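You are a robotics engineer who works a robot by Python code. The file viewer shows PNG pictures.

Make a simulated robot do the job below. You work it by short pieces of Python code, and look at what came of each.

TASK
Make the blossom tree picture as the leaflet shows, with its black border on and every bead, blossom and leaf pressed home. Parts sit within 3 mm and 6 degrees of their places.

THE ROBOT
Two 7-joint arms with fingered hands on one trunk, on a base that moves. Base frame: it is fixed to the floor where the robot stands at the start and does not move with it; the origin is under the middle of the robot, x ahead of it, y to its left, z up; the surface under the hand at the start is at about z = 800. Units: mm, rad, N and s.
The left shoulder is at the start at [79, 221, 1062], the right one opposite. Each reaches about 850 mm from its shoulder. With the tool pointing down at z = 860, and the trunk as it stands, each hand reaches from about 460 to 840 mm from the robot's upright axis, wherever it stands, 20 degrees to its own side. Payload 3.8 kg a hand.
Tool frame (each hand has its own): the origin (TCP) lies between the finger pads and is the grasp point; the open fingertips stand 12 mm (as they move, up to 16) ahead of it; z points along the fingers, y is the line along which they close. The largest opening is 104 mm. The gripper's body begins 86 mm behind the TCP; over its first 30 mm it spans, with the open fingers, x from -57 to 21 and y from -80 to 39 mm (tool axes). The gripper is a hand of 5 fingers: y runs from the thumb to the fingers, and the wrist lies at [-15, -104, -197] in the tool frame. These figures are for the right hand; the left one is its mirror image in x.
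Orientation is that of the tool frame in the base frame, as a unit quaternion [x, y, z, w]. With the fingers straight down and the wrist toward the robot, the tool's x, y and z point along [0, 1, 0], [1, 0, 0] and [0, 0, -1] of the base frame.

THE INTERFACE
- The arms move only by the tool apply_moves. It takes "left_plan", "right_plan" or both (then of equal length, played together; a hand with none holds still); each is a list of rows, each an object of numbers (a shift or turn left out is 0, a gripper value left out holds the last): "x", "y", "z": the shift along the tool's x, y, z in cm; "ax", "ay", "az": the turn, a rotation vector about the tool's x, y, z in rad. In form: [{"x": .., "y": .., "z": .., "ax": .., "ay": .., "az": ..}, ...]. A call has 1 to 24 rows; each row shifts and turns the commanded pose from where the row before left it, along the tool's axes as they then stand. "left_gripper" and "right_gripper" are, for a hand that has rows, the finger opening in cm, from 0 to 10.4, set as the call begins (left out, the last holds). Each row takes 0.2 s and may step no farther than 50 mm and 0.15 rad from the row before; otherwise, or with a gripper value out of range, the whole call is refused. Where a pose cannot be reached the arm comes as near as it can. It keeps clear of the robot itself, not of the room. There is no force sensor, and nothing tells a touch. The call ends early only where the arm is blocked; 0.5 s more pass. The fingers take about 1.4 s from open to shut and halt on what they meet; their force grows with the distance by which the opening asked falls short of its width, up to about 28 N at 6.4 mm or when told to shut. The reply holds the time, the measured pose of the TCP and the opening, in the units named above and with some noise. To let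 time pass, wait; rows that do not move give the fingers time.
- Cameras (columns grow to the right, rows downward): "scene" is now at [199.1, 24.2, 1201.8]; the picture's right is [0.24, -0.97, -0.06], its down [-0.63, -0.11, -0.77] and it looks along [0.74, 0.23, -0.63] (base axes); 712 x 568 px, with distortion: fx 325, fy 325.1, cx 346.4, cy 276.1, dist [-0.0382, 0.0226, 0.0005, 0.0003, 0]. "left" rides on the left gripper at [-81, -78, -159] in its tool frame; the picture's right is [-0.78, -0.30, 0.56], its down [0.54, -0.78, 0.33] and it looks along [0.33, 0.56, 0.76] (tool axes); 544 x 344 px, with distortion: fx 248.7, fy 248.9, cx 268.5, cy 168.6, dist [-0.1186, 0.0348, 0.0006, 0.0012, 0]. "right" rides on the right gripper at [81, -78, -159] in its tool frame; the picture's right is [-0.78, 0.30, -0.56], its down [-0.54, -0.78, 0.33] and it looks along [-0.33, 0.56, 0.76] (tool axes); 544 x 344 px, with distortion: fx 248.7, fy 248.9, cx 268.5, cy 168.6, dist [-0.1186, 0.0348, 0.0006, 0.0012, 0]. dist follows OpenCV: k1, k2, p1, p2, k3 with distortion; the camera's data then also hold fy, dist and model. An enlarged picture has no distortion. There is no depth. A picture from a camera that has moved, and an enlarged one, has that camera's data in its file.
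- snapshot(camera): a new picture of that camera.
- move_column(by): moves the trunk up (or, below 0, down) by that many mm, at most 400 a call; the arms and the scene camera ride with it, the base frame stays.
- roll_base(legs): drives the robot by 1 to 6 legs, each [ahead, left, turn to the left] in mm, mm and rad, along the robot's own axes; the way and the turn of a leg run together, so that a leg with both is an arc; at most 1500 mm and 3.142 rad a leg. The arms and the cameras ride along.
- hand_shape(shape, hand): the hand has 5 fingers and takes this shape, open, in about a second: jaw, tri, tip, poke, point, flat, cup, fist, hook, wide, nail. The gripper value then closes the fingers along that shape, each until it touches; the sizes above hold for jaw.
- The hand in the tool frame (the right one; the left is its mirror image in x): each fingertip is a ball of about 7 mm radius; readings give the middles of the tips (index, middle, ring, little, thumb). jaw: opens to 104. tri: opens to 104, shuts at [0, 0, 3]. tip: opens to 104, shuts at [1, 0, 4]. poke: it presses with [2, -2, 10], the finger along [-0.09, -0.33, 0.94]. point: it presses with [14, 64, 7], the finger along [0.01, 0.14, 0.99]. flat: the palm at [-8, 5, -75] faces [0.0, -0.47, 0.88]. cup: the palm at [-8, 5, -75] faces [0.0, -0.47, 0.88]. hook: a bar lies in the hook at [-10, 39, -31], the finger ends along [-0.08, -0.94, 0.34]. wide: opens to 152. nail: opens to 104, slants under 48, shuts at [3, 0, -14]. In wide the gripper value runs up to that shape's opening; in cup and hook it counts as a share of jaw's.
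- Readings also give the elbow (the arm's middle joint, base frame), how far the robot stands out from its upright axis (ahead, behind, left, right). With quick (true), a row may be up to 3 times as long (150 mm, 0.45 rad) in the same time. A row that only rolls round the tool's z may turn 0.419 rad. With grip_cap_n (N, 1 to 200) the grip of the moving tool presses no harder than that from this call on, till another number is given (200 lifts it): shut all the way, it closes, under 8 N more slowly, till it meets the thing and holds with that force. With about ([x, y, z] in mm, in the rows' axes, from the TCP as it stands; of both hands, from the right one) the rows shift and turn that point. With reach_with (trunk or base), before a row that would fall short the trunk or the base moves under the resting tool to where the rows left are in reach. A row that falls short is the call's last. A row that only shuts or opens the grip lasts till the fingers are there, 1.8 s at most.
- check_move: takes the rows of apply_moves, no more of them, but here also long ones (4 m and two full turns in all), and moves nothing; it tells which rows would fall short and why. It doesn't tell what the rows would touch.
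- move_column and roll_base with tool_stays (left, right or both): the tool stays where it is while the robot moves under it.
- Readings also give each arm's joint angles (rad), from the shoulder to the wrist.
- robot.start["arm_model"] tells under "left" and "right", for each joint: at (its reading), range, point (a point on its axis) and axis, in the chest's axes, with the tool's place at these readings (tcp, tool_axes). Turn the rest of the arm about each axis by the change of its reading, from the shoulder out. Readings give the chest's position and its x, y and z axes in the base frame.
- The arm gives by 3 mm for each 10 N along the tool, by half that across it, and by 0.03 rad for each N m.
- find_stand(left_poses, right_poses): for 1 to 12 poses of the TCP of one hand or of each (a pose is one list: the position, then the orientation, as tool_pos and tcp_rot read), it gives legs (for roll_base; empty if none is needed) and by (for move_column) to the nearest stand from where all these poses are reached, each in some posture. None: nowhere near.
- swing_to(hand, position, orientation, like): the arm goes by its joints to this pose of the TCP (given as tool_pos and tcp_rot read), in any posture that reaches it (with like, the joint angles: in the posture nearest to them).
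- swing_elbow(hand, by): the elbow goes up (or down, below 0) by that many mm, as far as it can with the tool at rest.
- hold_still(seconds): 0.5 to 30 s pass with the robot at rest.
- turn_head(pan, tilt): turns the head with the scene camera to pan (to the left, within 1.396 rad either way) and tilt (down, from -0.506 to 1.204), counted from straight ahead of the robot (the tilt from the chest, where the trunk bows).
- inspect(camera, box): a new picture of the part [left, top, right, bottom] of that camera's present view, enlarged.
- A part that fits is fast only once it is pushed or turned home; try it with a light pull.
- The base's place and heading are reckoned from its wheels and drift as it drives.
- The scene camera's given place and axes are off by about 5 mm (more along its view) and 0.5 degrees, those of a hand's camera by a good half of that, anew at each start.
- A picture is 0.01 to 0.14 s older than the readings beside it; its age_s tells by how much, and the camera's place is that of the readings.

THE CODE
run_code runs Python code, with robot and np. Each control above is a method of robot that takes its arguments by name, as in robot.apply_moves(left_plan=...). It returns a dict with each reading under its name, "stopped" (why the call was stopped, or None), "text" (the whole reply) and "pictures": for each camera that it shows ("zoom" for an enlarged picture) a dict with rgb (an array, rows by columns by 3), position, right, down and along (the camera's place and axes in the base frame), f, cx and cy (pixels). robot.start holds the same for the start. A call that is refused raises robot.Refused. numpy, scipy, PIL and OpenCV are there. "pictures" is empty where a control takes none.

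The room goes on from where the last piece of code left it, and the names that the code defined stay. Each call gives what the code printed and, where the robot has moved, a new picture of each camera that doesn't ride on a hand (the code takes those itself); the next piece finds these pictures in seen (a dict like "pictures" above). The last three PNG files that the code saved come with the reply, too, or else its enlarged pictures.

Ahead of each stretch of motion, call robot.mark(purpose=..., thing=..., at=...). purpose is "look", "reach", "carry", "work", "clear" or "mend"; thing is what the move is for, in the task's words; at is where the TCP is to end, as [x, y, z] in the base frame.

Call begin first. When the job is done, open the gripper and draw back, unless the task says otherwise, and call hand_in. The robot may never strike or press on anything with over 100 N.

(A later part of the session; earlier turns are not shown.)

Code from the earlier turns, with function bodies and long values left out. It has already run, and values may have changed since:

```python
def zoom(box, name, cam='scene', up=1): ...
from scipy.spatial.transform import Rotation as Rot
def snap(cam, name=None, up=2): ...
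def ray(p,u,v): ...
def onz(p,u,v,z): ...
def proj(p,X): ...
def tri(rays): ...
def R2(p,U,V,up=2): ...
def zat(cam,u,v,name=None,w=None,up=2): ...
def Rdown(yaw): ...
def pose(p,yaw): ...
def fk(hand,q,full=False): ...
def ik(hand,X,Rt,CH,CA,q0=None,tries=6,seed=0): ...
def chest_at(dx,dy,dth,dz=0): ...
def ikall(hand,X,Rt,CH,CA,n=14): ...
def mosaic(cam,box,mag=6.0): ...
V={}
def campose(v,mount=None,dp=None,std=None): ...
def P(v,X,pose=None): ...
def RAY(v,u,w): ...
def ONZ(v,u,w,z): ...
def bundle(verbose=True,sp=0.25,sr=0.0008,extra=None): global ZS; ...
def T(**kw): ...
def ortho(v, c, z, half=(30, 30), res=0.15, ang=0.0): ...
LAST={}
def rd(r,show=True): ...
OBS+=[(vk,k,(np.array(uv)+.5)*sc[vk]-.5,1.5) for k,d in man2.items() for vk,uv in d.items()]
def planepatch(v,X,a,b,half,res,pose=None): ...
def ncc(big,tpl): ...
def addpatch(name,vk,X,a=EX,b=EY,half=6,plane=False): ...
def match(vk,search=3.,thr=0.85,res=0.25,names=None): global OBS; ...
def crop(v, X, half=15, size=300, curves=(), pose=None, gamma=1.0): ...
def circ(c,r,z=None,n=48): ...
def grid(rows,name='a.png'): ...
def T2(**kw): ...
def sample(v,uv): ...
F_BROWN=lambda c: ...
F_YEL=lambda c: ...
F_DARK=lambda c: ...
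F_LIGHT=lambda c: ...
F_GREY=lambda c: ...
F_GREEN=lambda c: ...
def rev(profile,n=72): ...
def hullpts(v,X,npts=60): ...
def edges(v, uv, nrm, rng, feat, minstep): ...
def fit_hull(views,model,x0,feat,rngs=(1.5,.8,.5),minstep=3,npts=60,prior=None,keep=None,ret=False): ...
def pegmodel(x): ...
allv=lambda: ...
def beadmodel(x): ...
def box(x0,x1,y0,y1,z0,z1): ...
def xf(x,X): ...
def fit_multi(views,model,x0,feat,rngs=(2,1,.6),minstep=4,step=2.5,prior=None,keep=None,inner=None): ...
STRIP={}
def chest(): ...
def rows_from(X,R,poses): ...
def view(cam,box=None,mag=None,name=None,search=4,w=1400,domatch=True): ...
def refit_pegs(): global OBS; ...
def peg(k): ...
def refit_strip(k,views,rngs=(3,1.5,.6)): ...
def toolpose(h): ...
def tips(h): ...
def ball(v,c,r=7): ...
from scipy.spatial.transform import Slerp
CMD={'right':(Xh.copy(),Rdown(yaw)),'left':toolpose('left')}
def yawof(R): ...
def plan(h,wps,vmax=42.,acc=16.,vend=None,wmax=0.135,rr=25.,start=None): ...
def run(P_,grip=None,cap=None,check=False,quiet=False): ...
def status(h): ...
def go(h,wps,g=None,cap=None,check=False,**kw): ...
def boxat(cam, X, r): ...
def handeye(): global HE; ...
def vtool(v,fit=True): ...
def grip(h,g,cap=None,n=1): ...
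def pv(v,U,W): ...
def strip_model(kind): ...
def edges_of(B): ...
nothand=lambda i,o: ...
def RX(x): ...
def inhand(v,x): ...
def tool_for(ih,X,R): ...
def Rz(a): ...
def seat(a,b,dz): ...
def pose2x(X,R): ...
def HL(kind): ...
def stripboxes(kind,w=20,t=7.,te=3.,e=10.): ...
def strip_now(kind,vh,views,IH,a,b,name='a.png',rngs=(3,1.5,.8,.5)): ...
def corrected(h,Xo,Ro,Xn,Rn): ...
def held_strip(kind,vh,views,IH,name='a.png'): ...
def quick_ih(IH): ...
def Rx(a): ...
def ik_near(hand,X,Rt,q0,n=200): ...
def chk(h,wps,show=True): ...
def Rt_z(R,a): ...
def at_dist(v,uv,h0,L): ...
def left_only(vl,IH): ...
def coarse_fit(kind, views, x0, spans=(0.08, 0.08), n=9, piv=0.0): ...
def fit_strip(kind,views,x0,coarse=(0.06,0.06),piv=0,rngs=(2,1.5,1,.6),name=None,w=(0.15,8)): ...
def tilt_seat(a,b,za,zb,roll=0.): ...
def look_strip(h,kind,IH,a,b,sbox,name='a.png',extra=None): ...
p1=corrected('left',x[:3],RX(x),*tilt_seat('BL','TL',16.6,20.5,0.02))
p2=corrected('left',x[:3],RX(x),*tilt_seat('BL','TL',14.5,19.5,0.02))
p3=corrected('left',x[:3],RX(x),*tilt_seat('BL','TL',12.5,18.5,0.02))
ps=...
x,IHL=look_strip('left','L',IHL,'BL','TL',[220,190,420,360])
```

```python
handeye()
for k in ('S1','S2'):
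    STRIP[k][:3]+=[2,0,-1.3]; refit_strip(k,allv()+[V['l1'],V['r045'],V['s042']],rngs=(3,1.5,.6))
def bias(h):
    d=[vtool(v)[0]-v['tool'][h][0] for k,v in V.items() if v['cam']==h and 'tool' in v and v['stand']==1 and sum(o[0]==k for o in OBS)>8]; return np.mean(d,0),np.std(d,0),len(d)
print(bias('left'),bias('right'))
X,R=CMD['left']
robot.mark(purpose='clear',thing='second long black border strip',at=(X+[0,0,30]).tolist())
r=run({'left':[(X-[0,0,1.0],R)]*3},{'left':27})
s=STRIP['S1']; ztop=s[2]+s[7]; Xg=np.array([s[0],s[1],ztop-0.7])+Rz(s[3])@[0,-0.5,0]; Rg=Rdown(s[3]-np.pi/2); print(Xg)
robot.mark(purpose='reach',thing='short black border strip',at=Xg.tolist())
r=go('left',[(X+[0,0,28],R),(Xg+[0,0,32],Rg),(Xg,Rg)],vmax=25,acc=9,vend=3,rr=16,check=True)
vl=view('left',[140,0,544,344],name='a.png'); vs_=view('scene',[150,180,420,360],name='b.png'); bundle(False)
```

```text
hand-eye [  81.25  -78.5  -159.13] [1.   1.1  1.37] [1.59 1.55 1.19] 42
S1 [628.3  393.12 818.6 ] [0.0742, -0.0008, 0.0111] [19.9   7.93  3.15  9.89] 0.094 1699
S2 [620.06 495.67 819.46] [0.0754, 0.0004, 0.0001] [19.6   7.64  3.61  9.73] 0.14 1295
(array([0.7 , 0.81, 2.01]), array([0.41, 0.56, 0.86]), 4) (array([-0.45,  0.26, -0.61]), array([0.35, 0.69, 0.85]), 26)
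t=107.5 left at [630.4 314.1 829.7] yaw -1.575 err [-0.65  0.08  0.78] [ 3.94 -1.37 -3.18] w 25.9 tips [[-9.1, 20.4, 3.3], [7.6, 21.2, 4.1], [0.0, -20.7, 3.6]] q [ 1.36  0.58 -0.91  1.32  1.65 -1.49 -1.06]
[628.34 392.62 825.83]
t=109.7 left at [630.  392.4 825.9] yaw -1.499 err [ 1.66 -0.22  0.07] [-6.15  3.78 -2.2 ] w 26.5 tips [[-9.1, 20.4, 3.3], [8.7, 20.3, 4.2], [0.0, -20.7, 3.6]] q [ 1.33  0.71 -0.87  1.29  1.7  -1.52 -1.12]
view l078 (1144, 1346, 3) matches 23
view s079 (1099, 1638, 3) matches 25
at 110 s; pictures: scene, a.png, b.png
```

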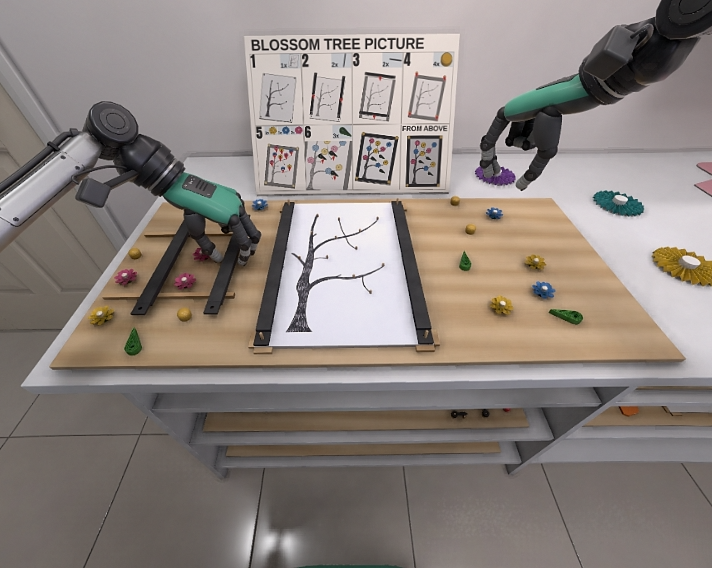

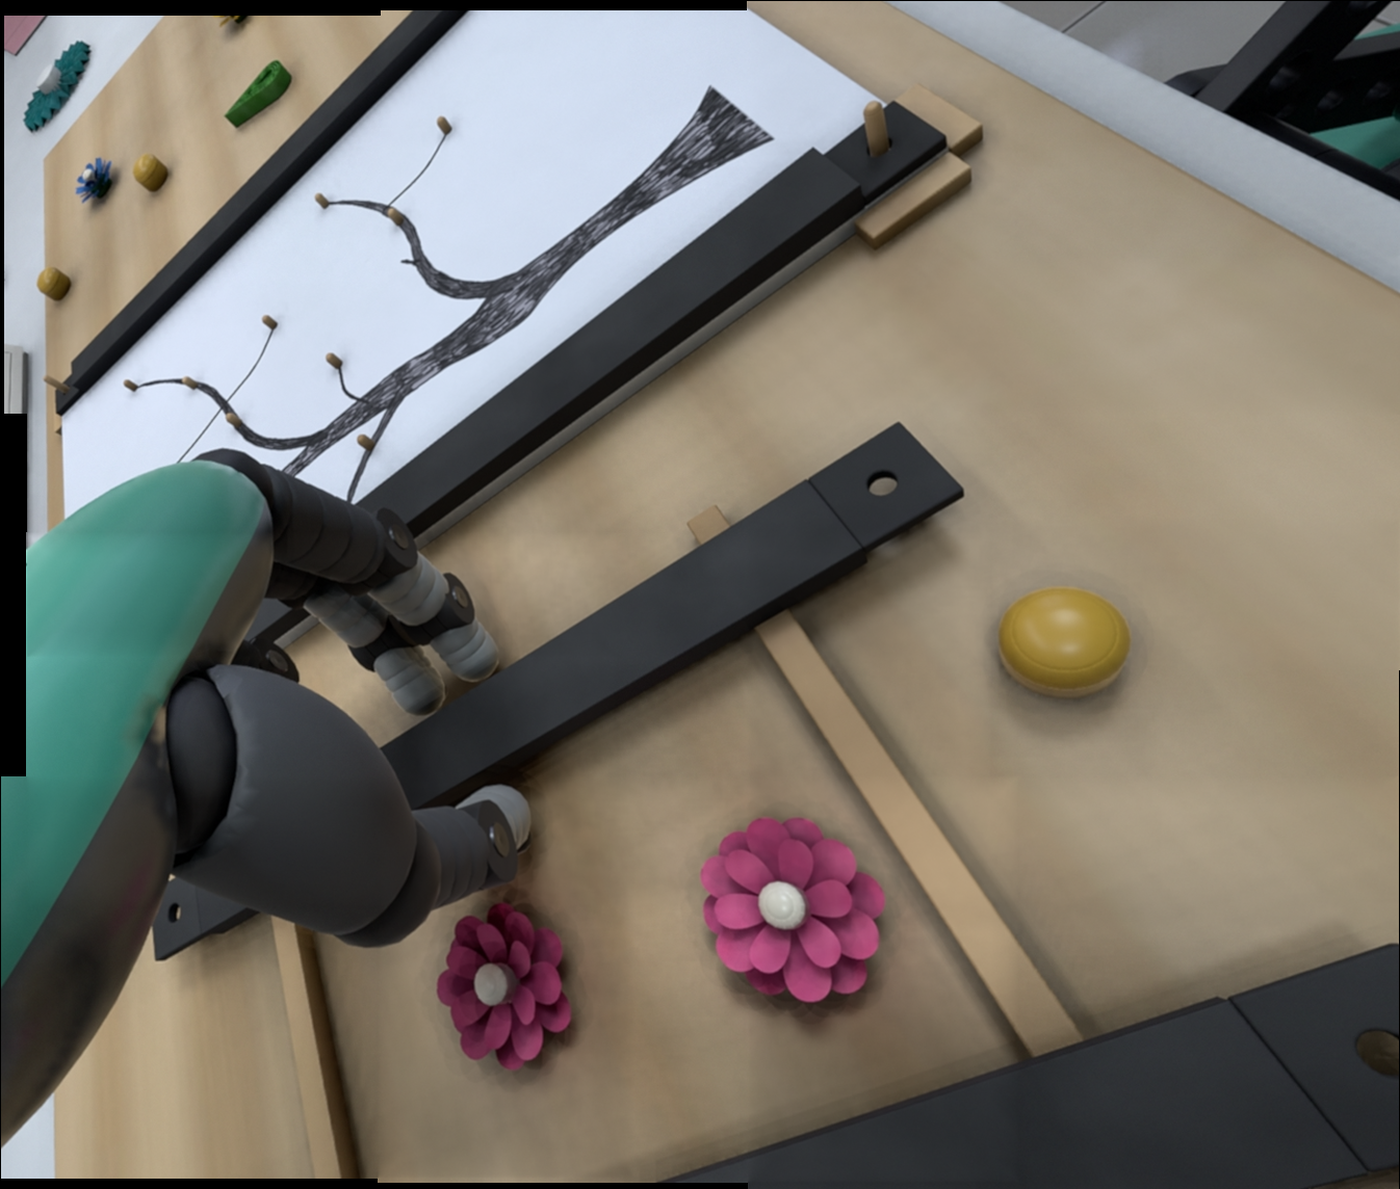

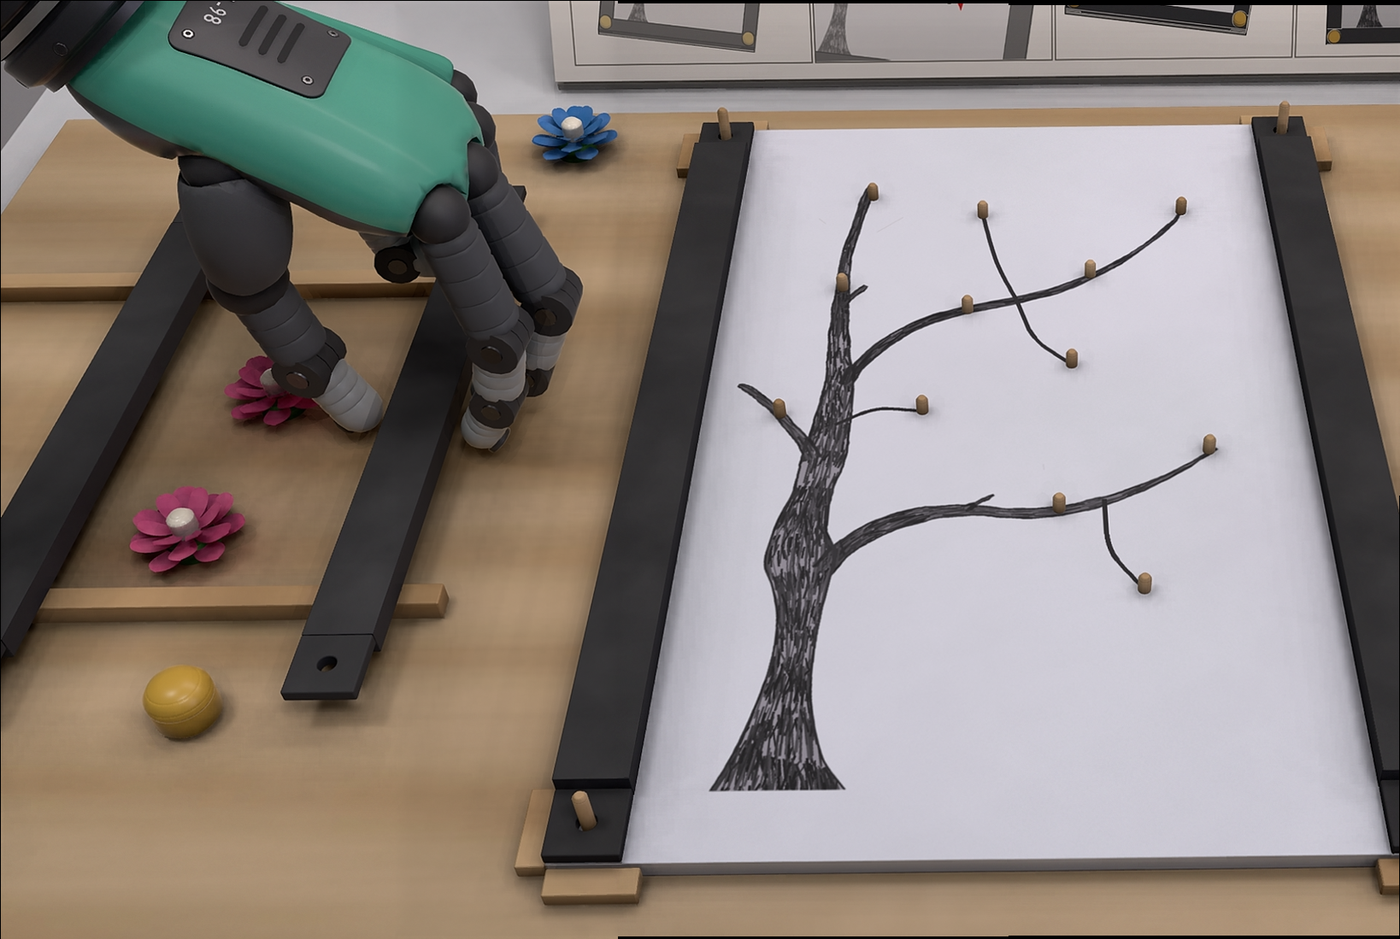

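```python
def handeye():
    global HE
    HE={}
    for h in ('left','right'):
        ts=[];Rs=[]
        for k,v in V.items():
            if v['cam']==h and 'tool' in v:
                X,R=v['tool'][h]; ts.append(R.T@(v['p0']-X)); Rs.append(R.T@v['R0'])
        t=np.mean(ts,0); Rc=Rot.from_matrix(np.array(Rs)).mean().as_matrix(); HE[h]=(t,Rc); print(h,t,np.std(ts,0),len(ts))
handeye()
x=fit_strip('S',[vl,vs_,V['s0'],V['r1']],STRIP['S1'][:6]+[0,0,.7,0,0,0],coarse=None); IHL=inhand(vl,x); print(IHL)
Xt,Rt=vtool(vl); print('actual-cmd',Xt-CMD['left'][0])
tp=Xt+np.array(LAST['left_fingertips'])@Rt.T
grid([[crop(v,x[:3]+[0,0,6],32,640,edges_of(strip_model('S')(x))+[(ball(v,t),(0,255,0)) for t in tp[[0,1,4]]],gamma=.6)[0] for v in (vl,vs_)]],'a.png')
```

```text
left [ -80.45  -78.31 -160.62] [1.13 1.27 0.78] 12
right [  81.61  -78.59 -158.58] [0.74 1.   1.08] 31
strip [628.3  393.04 819.48] [0.0748, -0.0002, 0.0127] 0.066 [65, 54, 30, 91, 39, 15, 81, 35, 54, 150, 54, 54]
(array([0.32, 0.29, 6.2 ]), array([[ 1.  , -0.  , -0.  ],
       [-0.  , -1.  ,  0.02],
       [-0.  , -0.02, -1.  ]]))
actual-cmd [-0.37  0.71 -0.15]
at 110 s; pictures: a.png
```

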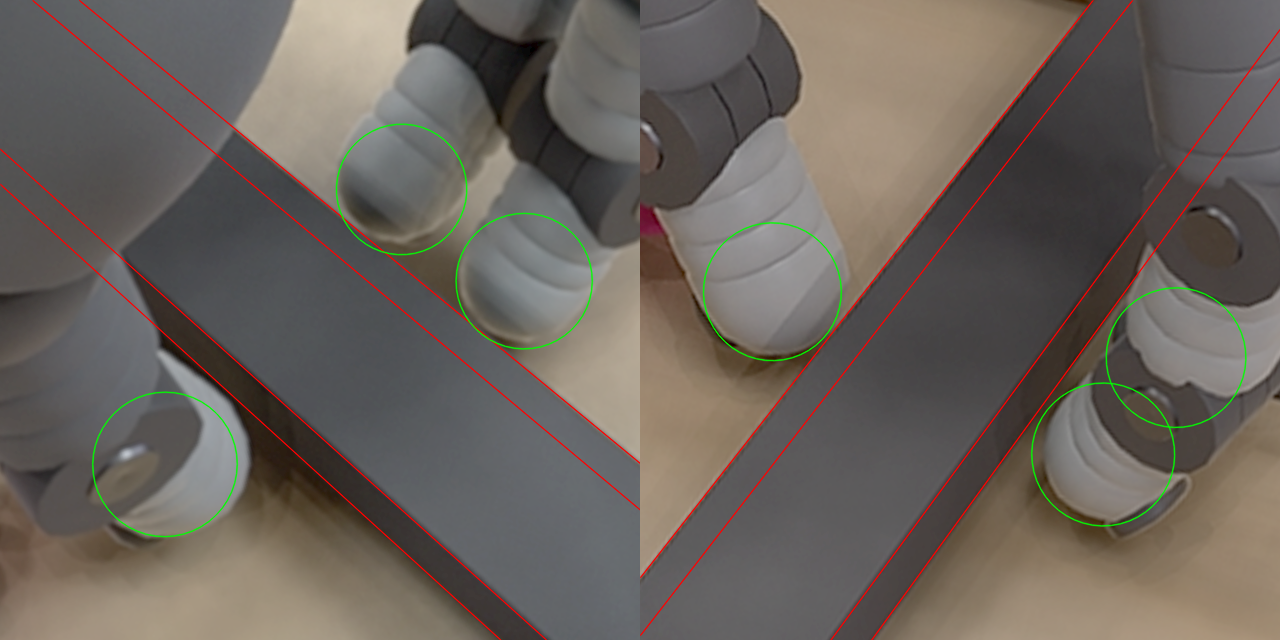

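```python
r=grip('left',16.5)
Xg,Rg=tool_for(IHL,*seat('TR','TL',21)); print(Xg,yawof(Rg))
robot.mark(purpose='carry',thing='short black border strip',at=(Xg-[0,0,15]).tolist())
X,R=CMD['left']; sl=Slerp([0,1],Rot.from_matrix([R,Rg]))
r=go('left',[(X+[0,0,34],R),(Xg+[-14,14,22],Rg),(Xg,Rg)],vmax=34,acc=9,vend=4,rr=[14,18],wmax=0.135,check=True)
x,IHL=look_strip('left','S',IHL,'TR','TL',[260,150,430,300],extra=('right',[60,0,330,200]))
```

```text
t=110.6 left at [629.9 392.5 826. ] yaw -1.499 err [ 1.56 -0.12  0.17] [-6.15  3.78 -2.2 ] w 18.0 tips [[-9.6, 14.8, 3.3], [8.5, 16.1, 3.5], [-0.1, -15.3, 2.2]] q [ 1.33  0.71 -0.87  1.29  1.7  -1.52 -1.12]
[797.61 217.99 844.94] 0.07193241915632101
t=114.7 left at [798.4 218.1 846. ] yaw 0.067 err [0.79 0.11 1.06] [-1.94  0.72 -5.42] w 16.4 tips [[-9.6, 14.8, 3.3], [8.1, 15.2, 3.6], [-1.4, -16.3, 2.9]] q [ 1.61  0.04 -1.12  0.8   0.68 -1.2   0.72]
view l080 (1144, 1346, 3) matches 10
view s081 (910, 1027, 3) matches 23
view r082 (668, 906, 3) matches 21
strip [799.44 218.29 838.31] [1.6424, 0.0043, -0.0195] 0.083 [88, 43, 33, 140, 41, 37, 123, 48, 34]
strip [799.43 218.29 838.31] [1.6426, 0.0042, -0.0197] 0.081 [88, 42, 33, 141, 40, 35, 123, 47, 34]
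 hole-peg TR [ 0.7  -0.16 25.19] TL [ 1.17 -0.17 24.29]
 actual-cmd [ 1.42 -0.23  0.48] [-0.11  2.27 -5.27]
 in-hand [0.52 0.34 7.1 ] change [0.2  0.05 0.91] [-21.97  -4.1   -2.7 ]
at 115 s; pictures: scene, a.png
```

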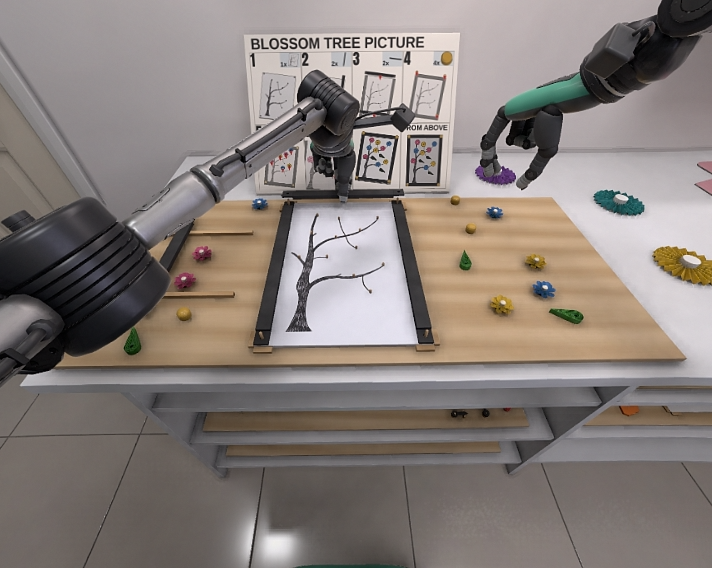

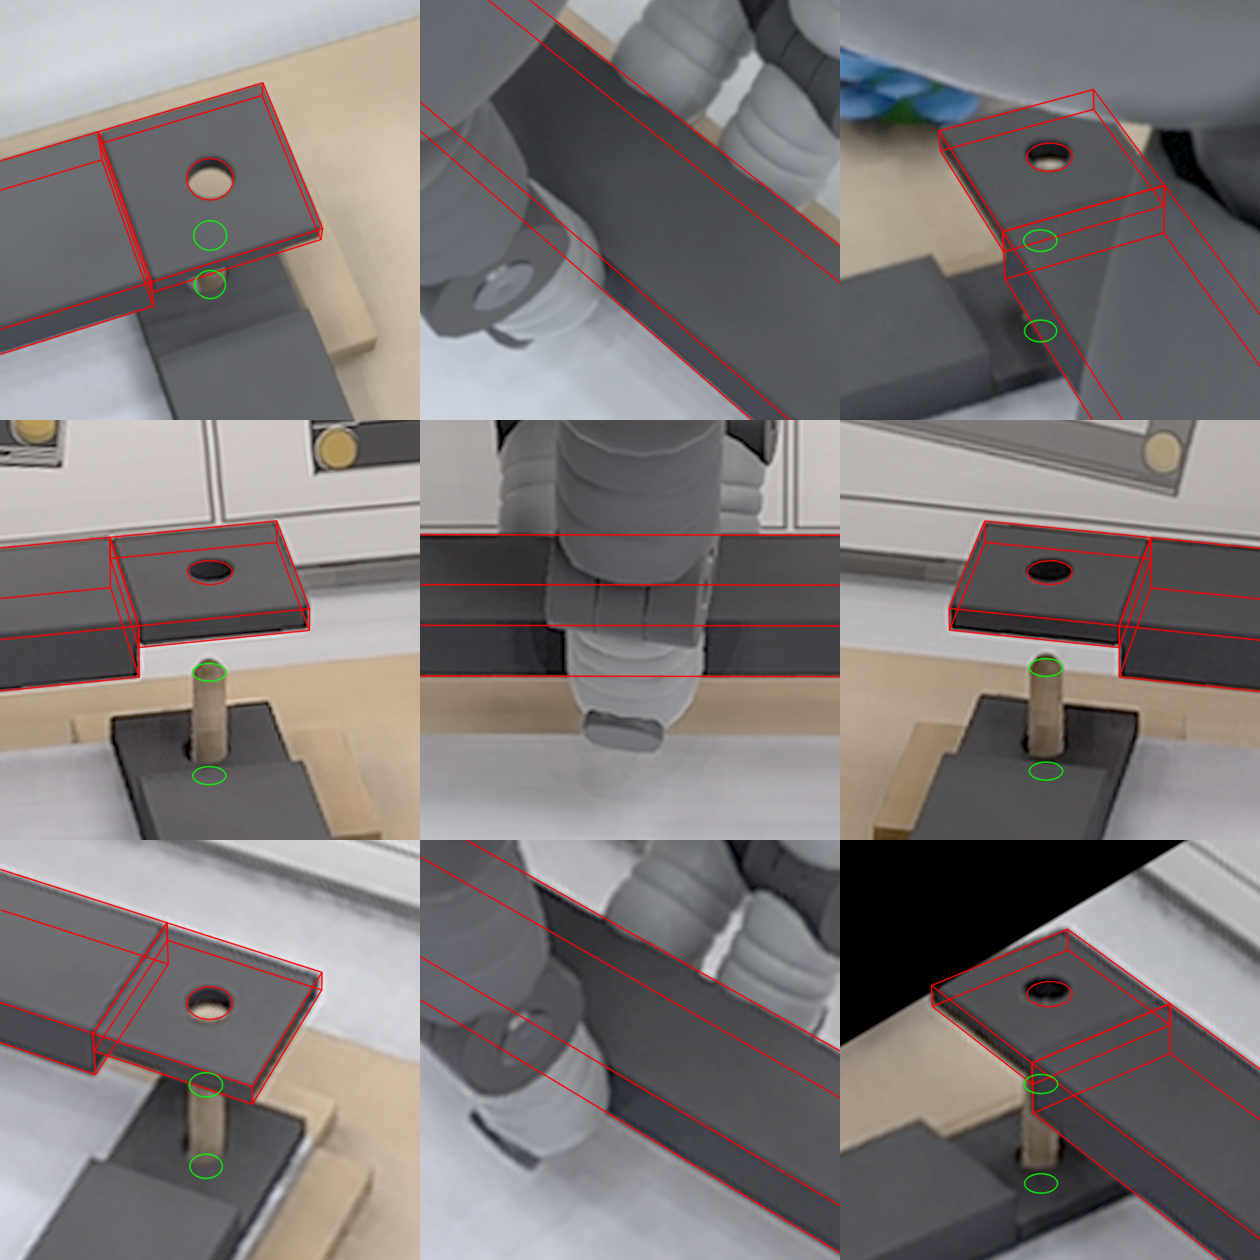

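```python
ps=[corrected('left',x[:3],RX(x),*tilt_seat('TR','TL',a,a,0.0)) for a in (18,15,13,11,8.5,6.5,5.6)]
r=run({'left':ps})
x,IHL=look_strip('left','S',IHL,'TR','TL',[260,150,430,300],extra=('right',[60,0,330,200]))
```

```text
t=116.6 left at [796.7 217.4 829.4] yaw 0.075 err [-0.02 -0.74 -0.53] [-5.33 -2.25  0.92] w 16.9 tips [[-9.6, 14.8, 3.3], [8.7, 15.1, 2.9], [-0.4, -15.1, 3.0]] q [ 1.59  0.02 -1.12  0.76  0.67 -1.19  0.73]
view l083 (1144, 1346, 3) matches 9
view s084 (910, 1027, 3) matches 24
view r085 (668, 906, 3) matches 21
strip [797.63 217.66 823.18] [1.6444, 0.0419, -0.0201] 0.06 [89, 38, 23, 137, 39, 32, 127, 30, 32]
strip [797.63 217.66 823.18] [1.6444, 0.0419, -0.0202] 0.059 [89, 38, 23, 137, 39, 32, 127, 29, 32]
 hole-peg TR [-0.71 -0.71 14.1 ] TL [-0.6  -0.92  5.08]
 actual-cmd [ 0.89 -0.72 -0.68] [-3.85 -2.73  1.39]
 in-hand [0.24 0.03 6.07] change [-0.28 -0.31 -1.03] [-15.57 -37.81   6.74]
at 117 s; pictures: scene, a.png
```

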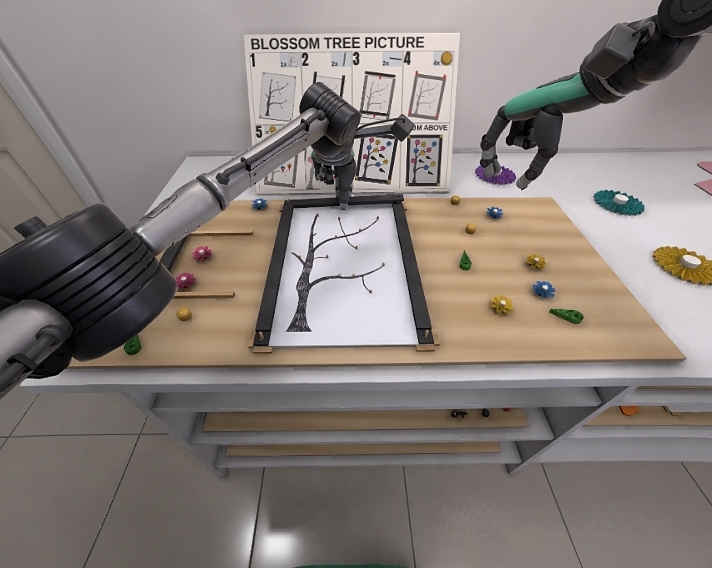

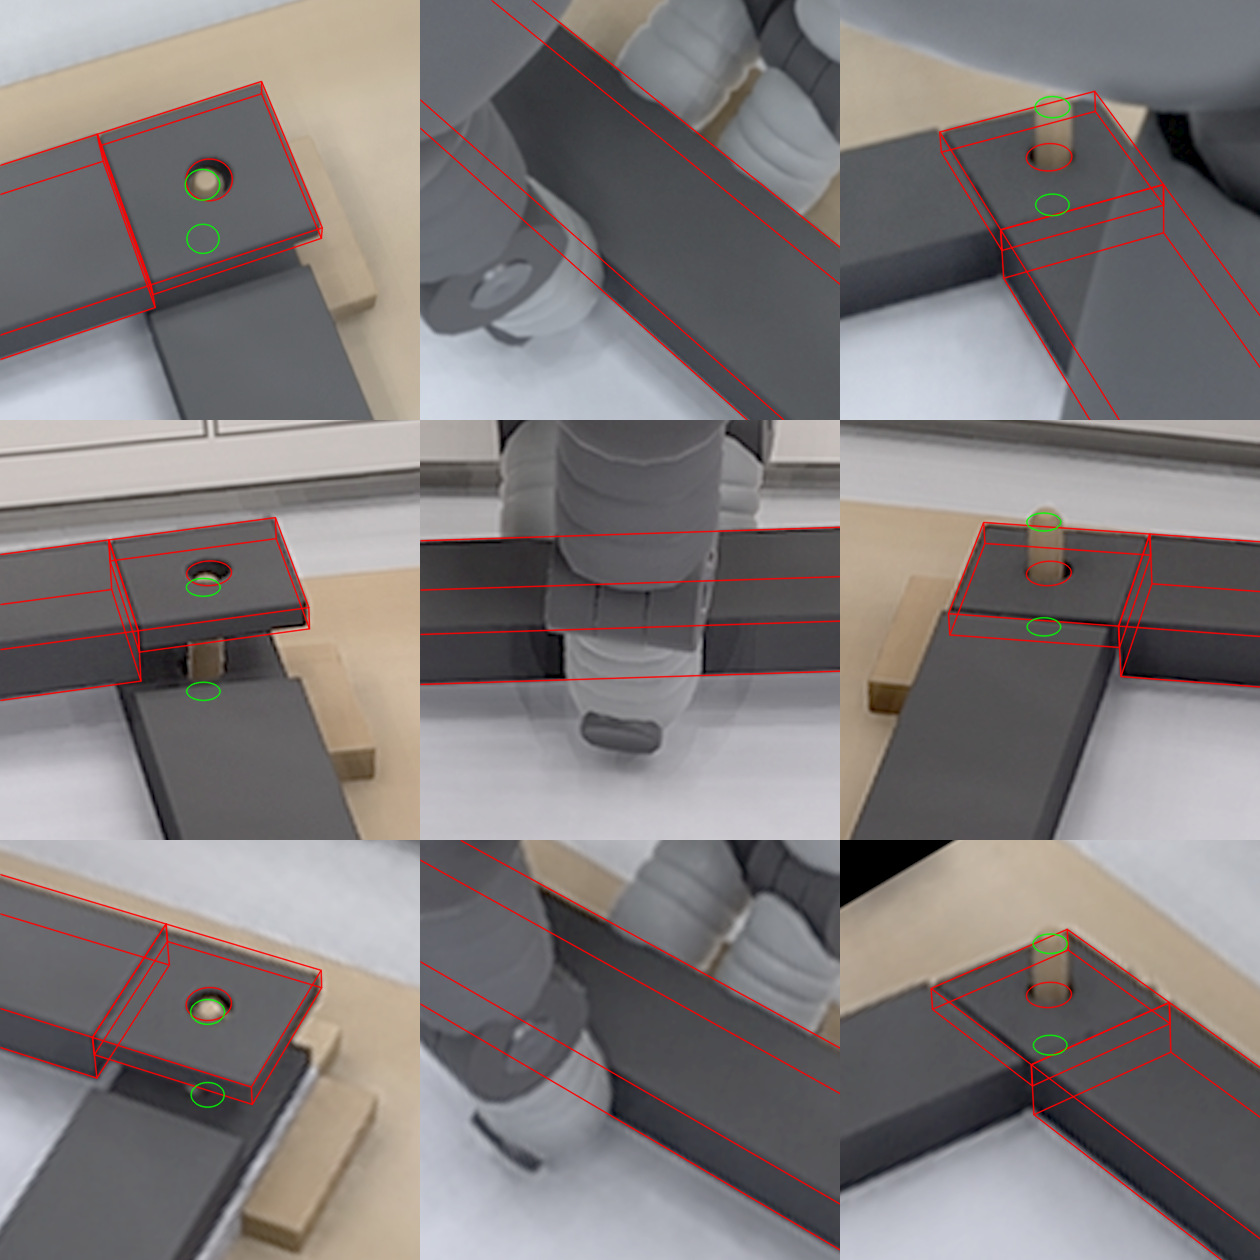

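```python
X,R=CMD['left']
r=run({'left':[(X+[0.7,0.85,0.1],R)]*2})
x,IHL=look_strip('left','S',IHL,'TR','TL',[260,150,430,300])
```

```text
t=117.5 left at [797.3 218.2 829.1] yaw 0.075 err [-0.12 -0.79 -0.93] [-5.33 -2.25  0.92] w 17.8 tips [[-9.6, 14.8, 3.3], [8.6, 15.0, 3.7], [-1.7, -16.5, 3.2]] q [ 1.59  0.02 -1.12  0.76  0.68 -1.19  0.72]
view l086 (1144, 1346, 3) matches 9
view s087 (910, 1027, 3) matches 24
strip [797.78 218.47 822.9 ] [1.644, 0.0246, -0.0177] 0.042 [91, 38, 40, 136, 44, 34]
strip [797.78 218.47 822.9 ] [1.644, 0.0246, -0.0177] 0.042 [91, 37, 40, 136, 43, 34]
 hole-peg TR [-0.62 -0.13 11.97] TL [-0.39 -0.2   6.67]
 actual-cmd [ 0.62 -0.78 -0.65] [-3.72 -2.76  1.55]
 in-hand [ 0.3  -0.24  6.48] change [ 0.06 -0.27  0.42] [ 2.54 17.15  0.64]
at 117 s; pictures: scene, a.png
```

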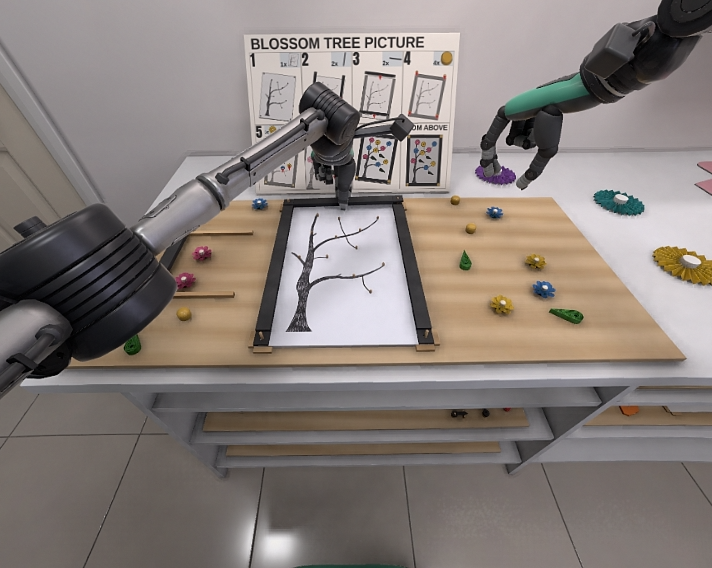

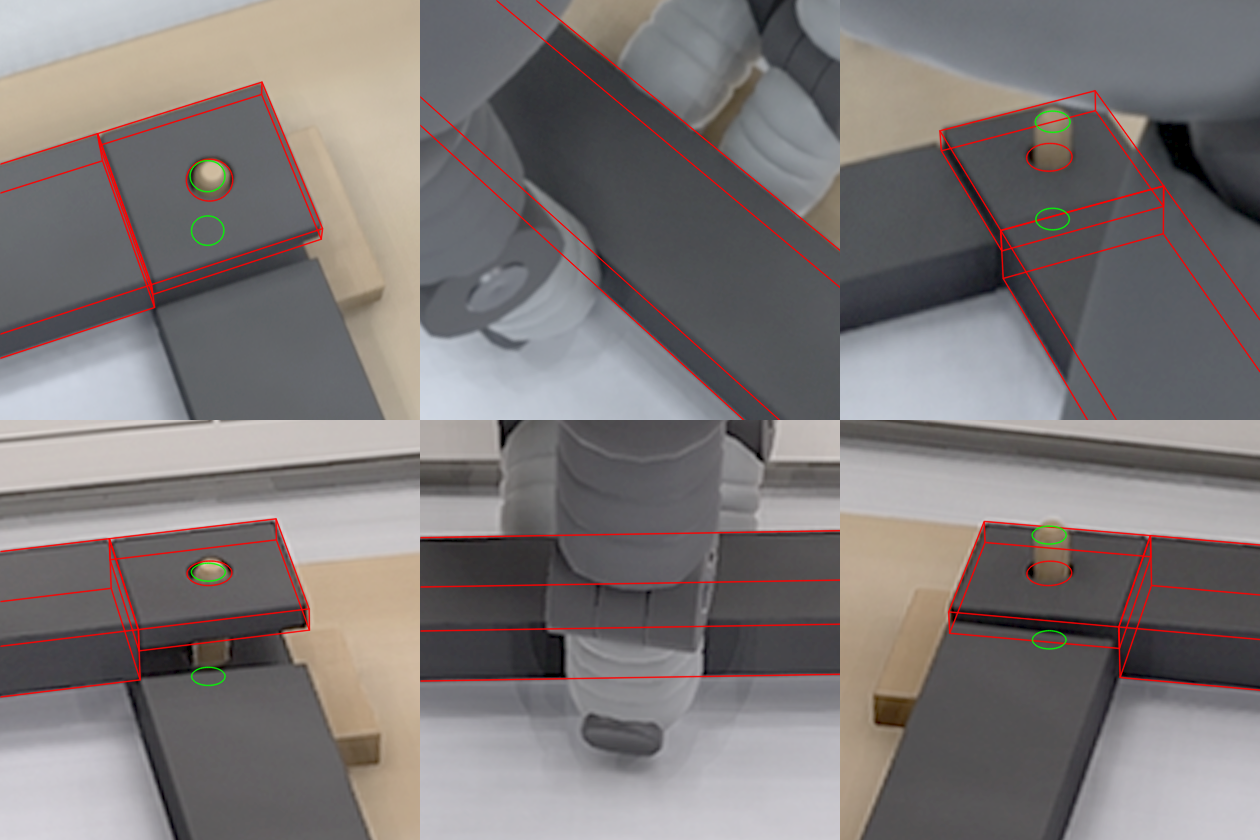

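```python
X,R=CMD['left']
robot.mark(purpose='clear',thing='short black border strip',at=(X+[0,0,30]).tolist())
r=run({'left':[(X+[0.3,0,0],R),(X+[0.3,0,0],R),(X+[0.3,0,1],R),(X+[0.3,0,5],R)]},{'left':27})
vl=view('left',[140,0,544,344]); vs_=view('scene',[260,150,430,300]); bundle(False)
x=fit_strip('S',[vl,vs_],pose2x(*seat('TR','TL',0.3)),coarse=(0.01,0.03)); x=strip_now('S',vl,[vl,vs_],inhand(vl,x),'TR','TL',rngs=(1,.6))
```

```text
t=119.5 left at [796.7 218.4 834.3] yaw 0.075 err [-1.02 -0.59 -0.73] [-3.86 -3.61  0.92] w 26.9 tips [[-8.7, 19.9, 3.7], [8.3, 20.4, 3.3], [-0.6, -22.1, 2.3]] q [ 1.59  0.02 -1.12  0.77  0.68 -1.2   0.72]
view l088 (1144, 1346, 3) matches 9
view s089 (910, 1027, 3) matches 24
strip [797.94 218.82 818.  ] [1.6442, -0.0014, -0.0404] 0.046 [91, 37, 21, 102, 33, 32]
strip [797.95 218.82 817.99] [1.6441, -0.0013, -0.0405] 0.046 [91, 37, 22, 102, 32, 32]
 hole-peg TR [-0.6   0.02  4.28] TL [-0.39  0.01  4.56]
 actual-cmd [ 0.24 -0.93 -0.97] [-4.87 -2.63 -0.5 ]
at 120 s; pictures: scene, a.png
```

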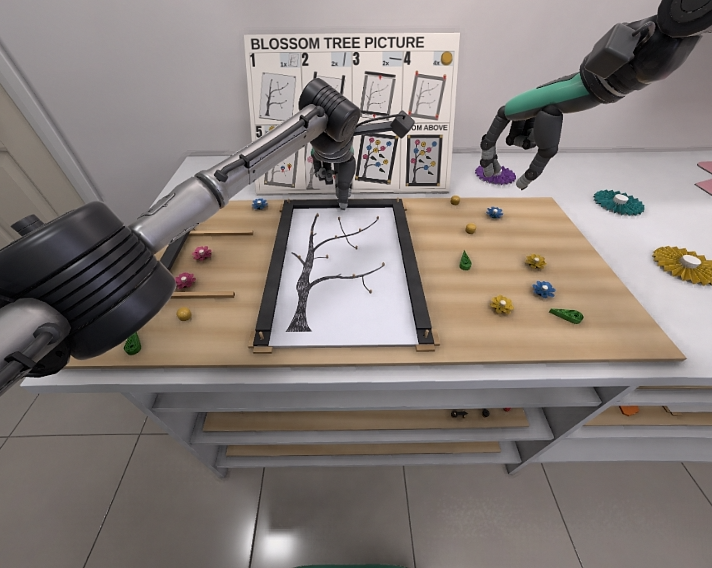

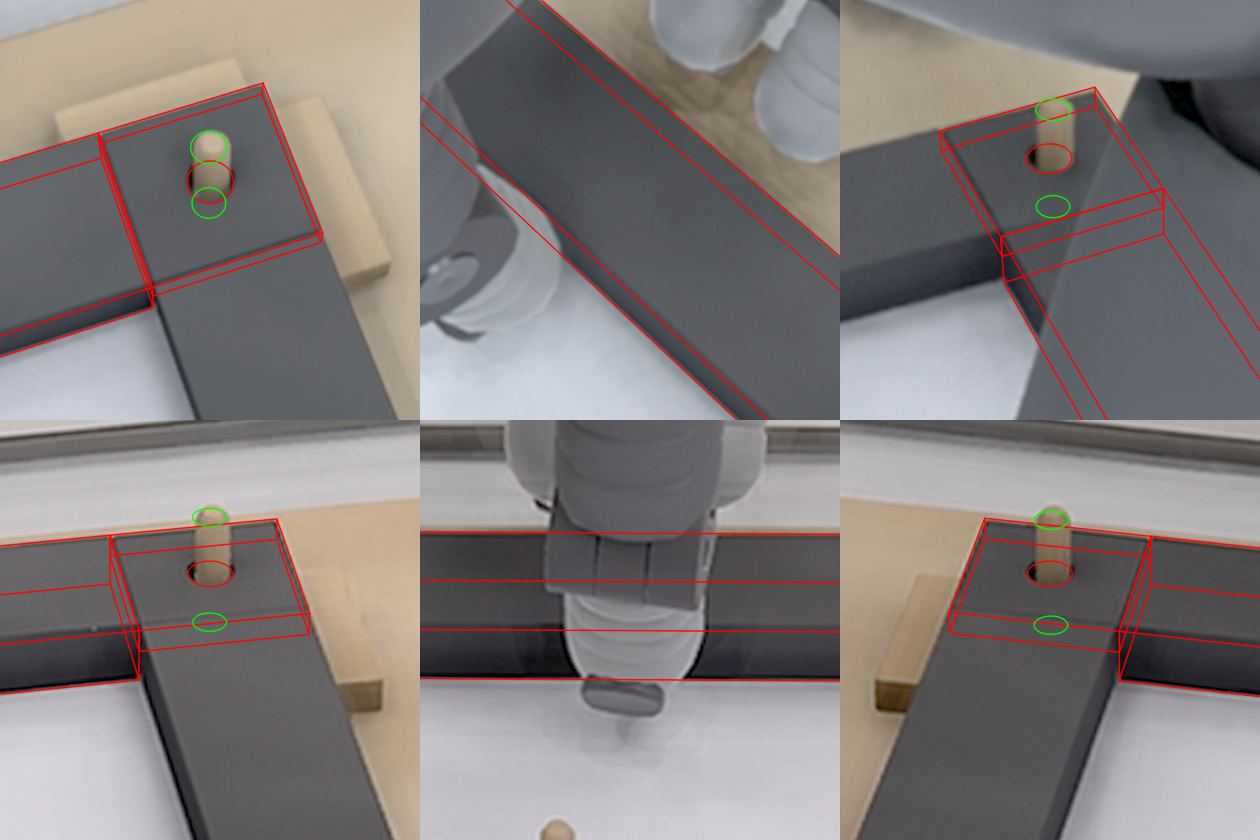

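```python
X,R=CMD['left']
s=STRIP['S2']; Xg=np.array([s[0],s[1],826.1])+Rz(s[3])@[0,-0.3,0]; Rg=Rdown(s[3]-np.pi/2); print(Xg)
robot.mark(purpose='reach',thing='second short black border strip',at=Xg.tolist())
r=go('left',[(X+[0,0,32],R),(Xg+[0,0,42],Rg),(Xg,Rg)],vmax=40,acc=12,vend=3,rr=[16,20],check=True)
vl=view('left',[140,0,544,344],name='b.png'); vs_=view('scene',[100,200,320,350]); bundle(False)
x=fit_strip('S',[vl,vs_,V['s0'],V['l1']],STRIP['S2'][:6],coarse=None); IHL=inhand(vl,x); print(IHL)
Xt,Rt=vtool(vl); print('actual-cmd',Xt-CMD['left'][0])
tp=Xt+np.array(LAST['left_fingertips'])@Rt.T
grid([[crop(v,x[:3]+[0,0,6],40,640,edges_of(strip_model('S')(x))+[(ball(v,t),(0,255,0)) for t in tp[[0,1,4]]],gamma=.6)[0] for v in (vl,vs_)]],'a.png')
```

```text
[620.08 495.37 826.1 ]
t=123.2 left at [619.9 495.2 825.8] yaw -1.495 err [-0.18 -0.17 -0.3 ] [-0.08  2.    0.66] w 26.9 tips [[-8.7, 19.9, 3.7], [8.3, 20.4, 3.3], [-0.6, -22.1, 2.3]] q [ 1.31  0.81 -0.78  1.15  1.72 -1.64 -1.33]
view l090 (1144, 1346, 3) matches 21
view s091 (921, 1344, 3) matches 19
strip [619.93 496.21 819.93] [0.0753, 0.0008, 0.0077] 0.092 [2, 1, 9, 54, 40, 47, 82, 37, 54, 150, 50, 55]
(array([0.69, 0.02, 6.15]), array([[ 1.  ,  0.  ,  0.  ],
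       [ 0.  , -1.  ,  0.01],
       [ 0.  , -0.01, -1.  ]]))
actual-cmd [-0.84  0.82 -0.03]
at 123 s; pictures: scene, b.png, a.png
```

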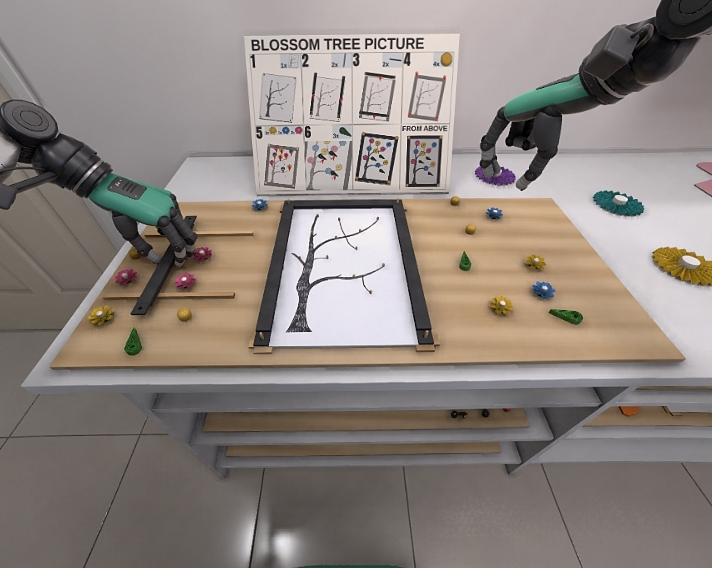

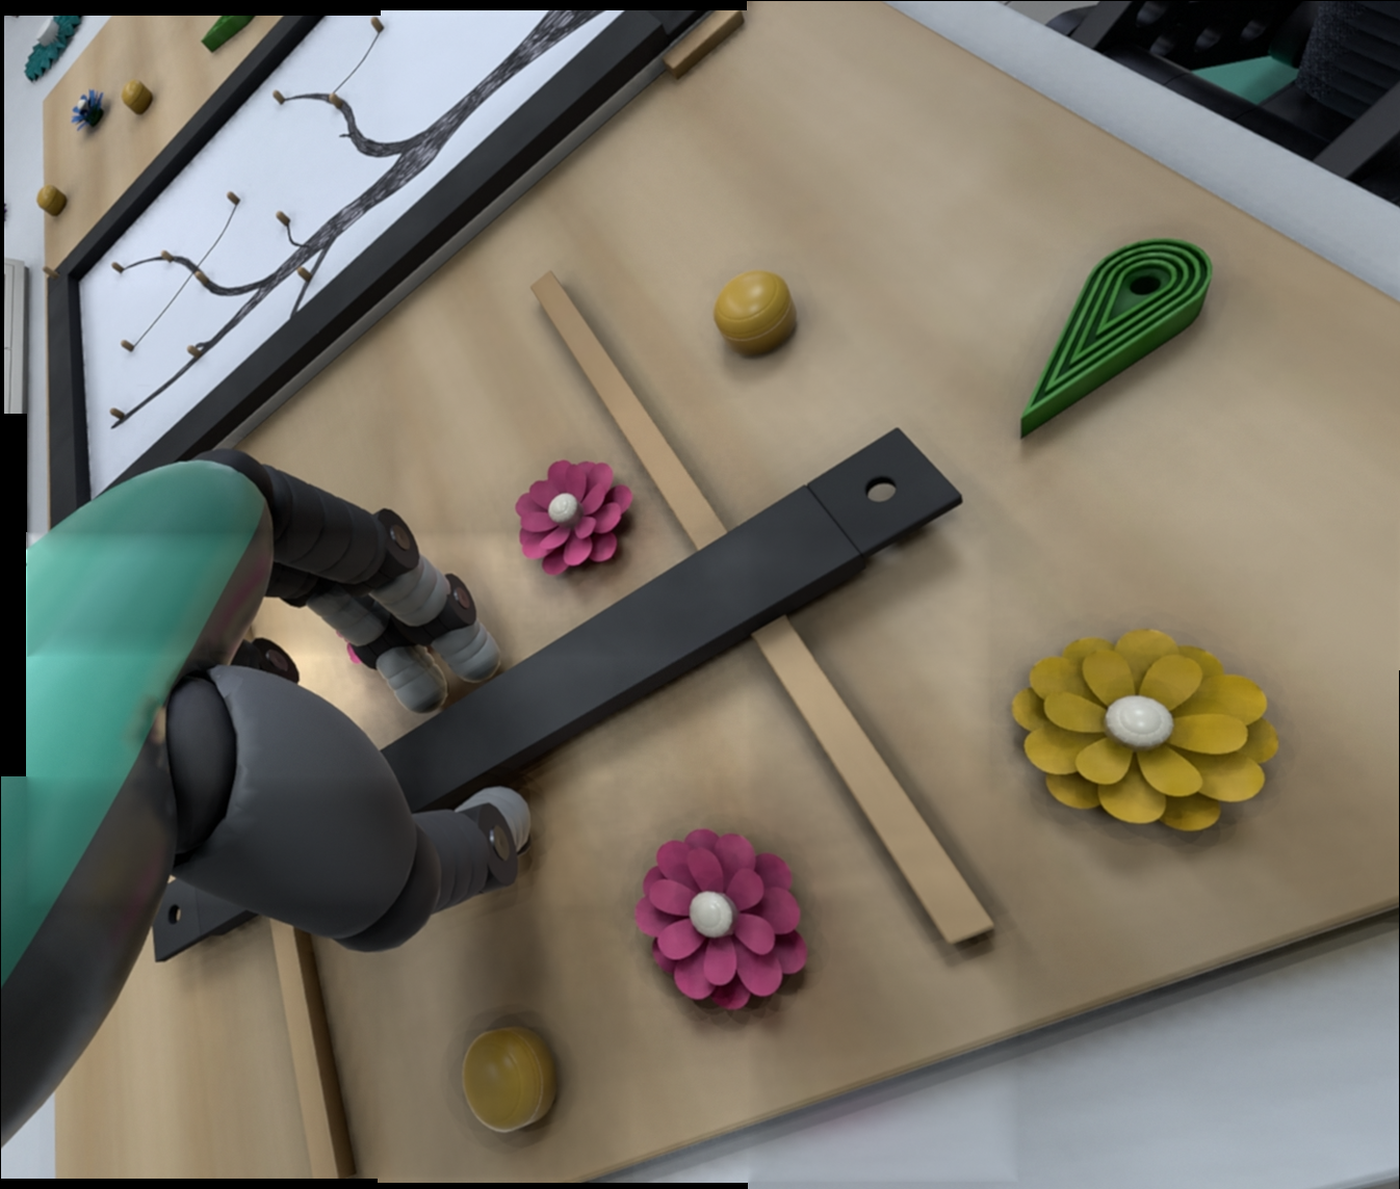

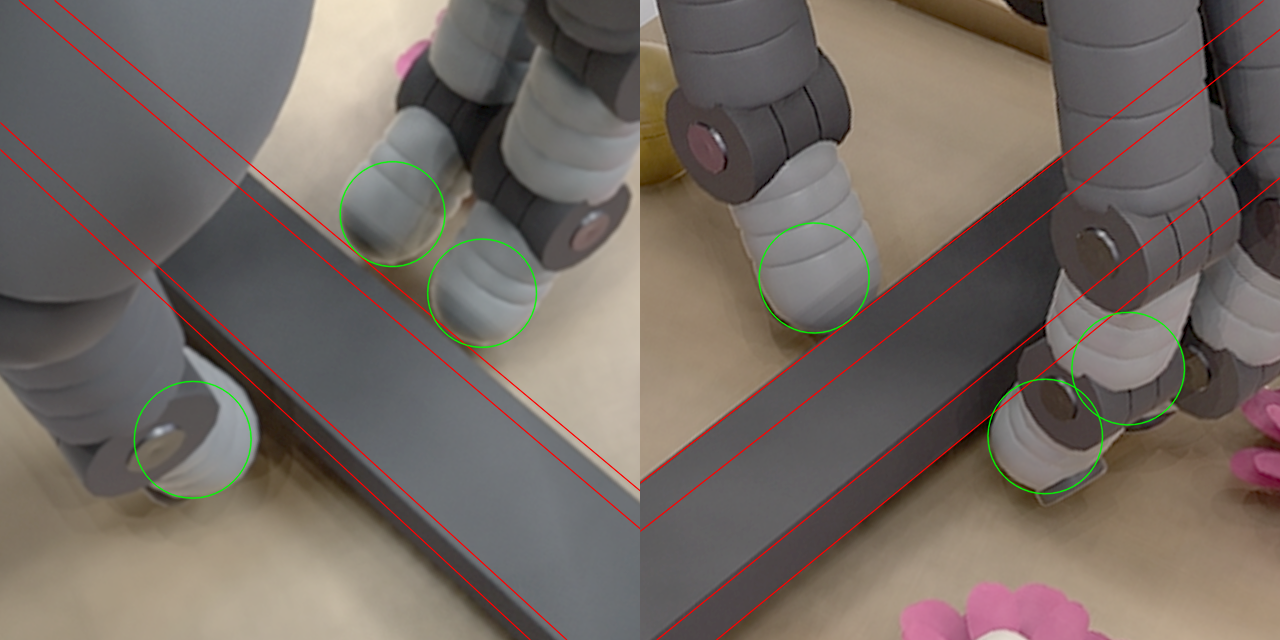

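```python
r=grip('left',16.5)
IHL=(np.array([0.5,0,6.8]),IHL[1])
Xg,Rg=tool_for(IHL,*seat('BR','BL',18)); print(Xg,yawof(Rg))
robot.mark(purpose='carry',thing='second short black border strip',at=(Xg-[0,0,12]).tolist())
X,R=CMD['left']
r=go('left',[(X+[0,0,34],R),(Xg+[6,20,24],Rg),(Xg,Rg)],vmax=38,acc=10,vend=4,rr=[14,18],wmax=0.135,check=True)
x,IHL=look_strip('left','S',IHL,'BR','BL',[230,220,460,380])
```

```text
t=124.1 left at [620.1 495.1 826. ] yaw -1.495 err [ 0.02 -0.27 -0.1 ] [-0.08  2.    0.66] w 14.7 tips [[-9.1, 16.6, 5.2], [8.0, 16.2, 3.8], [0.1, -18.2, 4.0]] q [ 1.31  0.81 -0.78  1.15  1.72 -1.64 -1.32]
[485.91 194.81 842.47] 0.07424633866337134
t=128.2 left at [485.7 194.8 843.4] yaw 0.074 err [-0.21 -0.01  0.93] [ 0.76 -0.13 -0.73] w 15.2 tips [[-8.5, 14.7, 4.2], [8.0, 14.3, 4.1], [-0.5, -16.2, 3.8]] q [ 1.34  0.48 -1.24  2.25  0.6  -1.89  1.43]
view l092 (1144, 1346, 3) matches 14
view s093 (971, 1391, 3) matches 0
strip [486.07 196.54 834.1 ] [1.6472, -0.0115, -0.011] 0.06 [90, 25, 28, 64, 10, 41]
strip [486.08 196.55 834.08] [1.647, -0.0112, -0.0118] 0.06 [90, 25, 27, 64, 11, 41]
 hole-peg BR [ 0.32  1.13 19.28] BL [-0.15  1.11 21.69]
 actual-cmd [ 0.2   0.63 -0.49] [ 0.83  0.21 -0.99]
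 in-hand [ 1.1  -0.01  7.9 ] change [ 0.6  -0.01  1.1 ] [-11.9   10.37  -3.09]
at 128 s; pictures: scene, a.png
```

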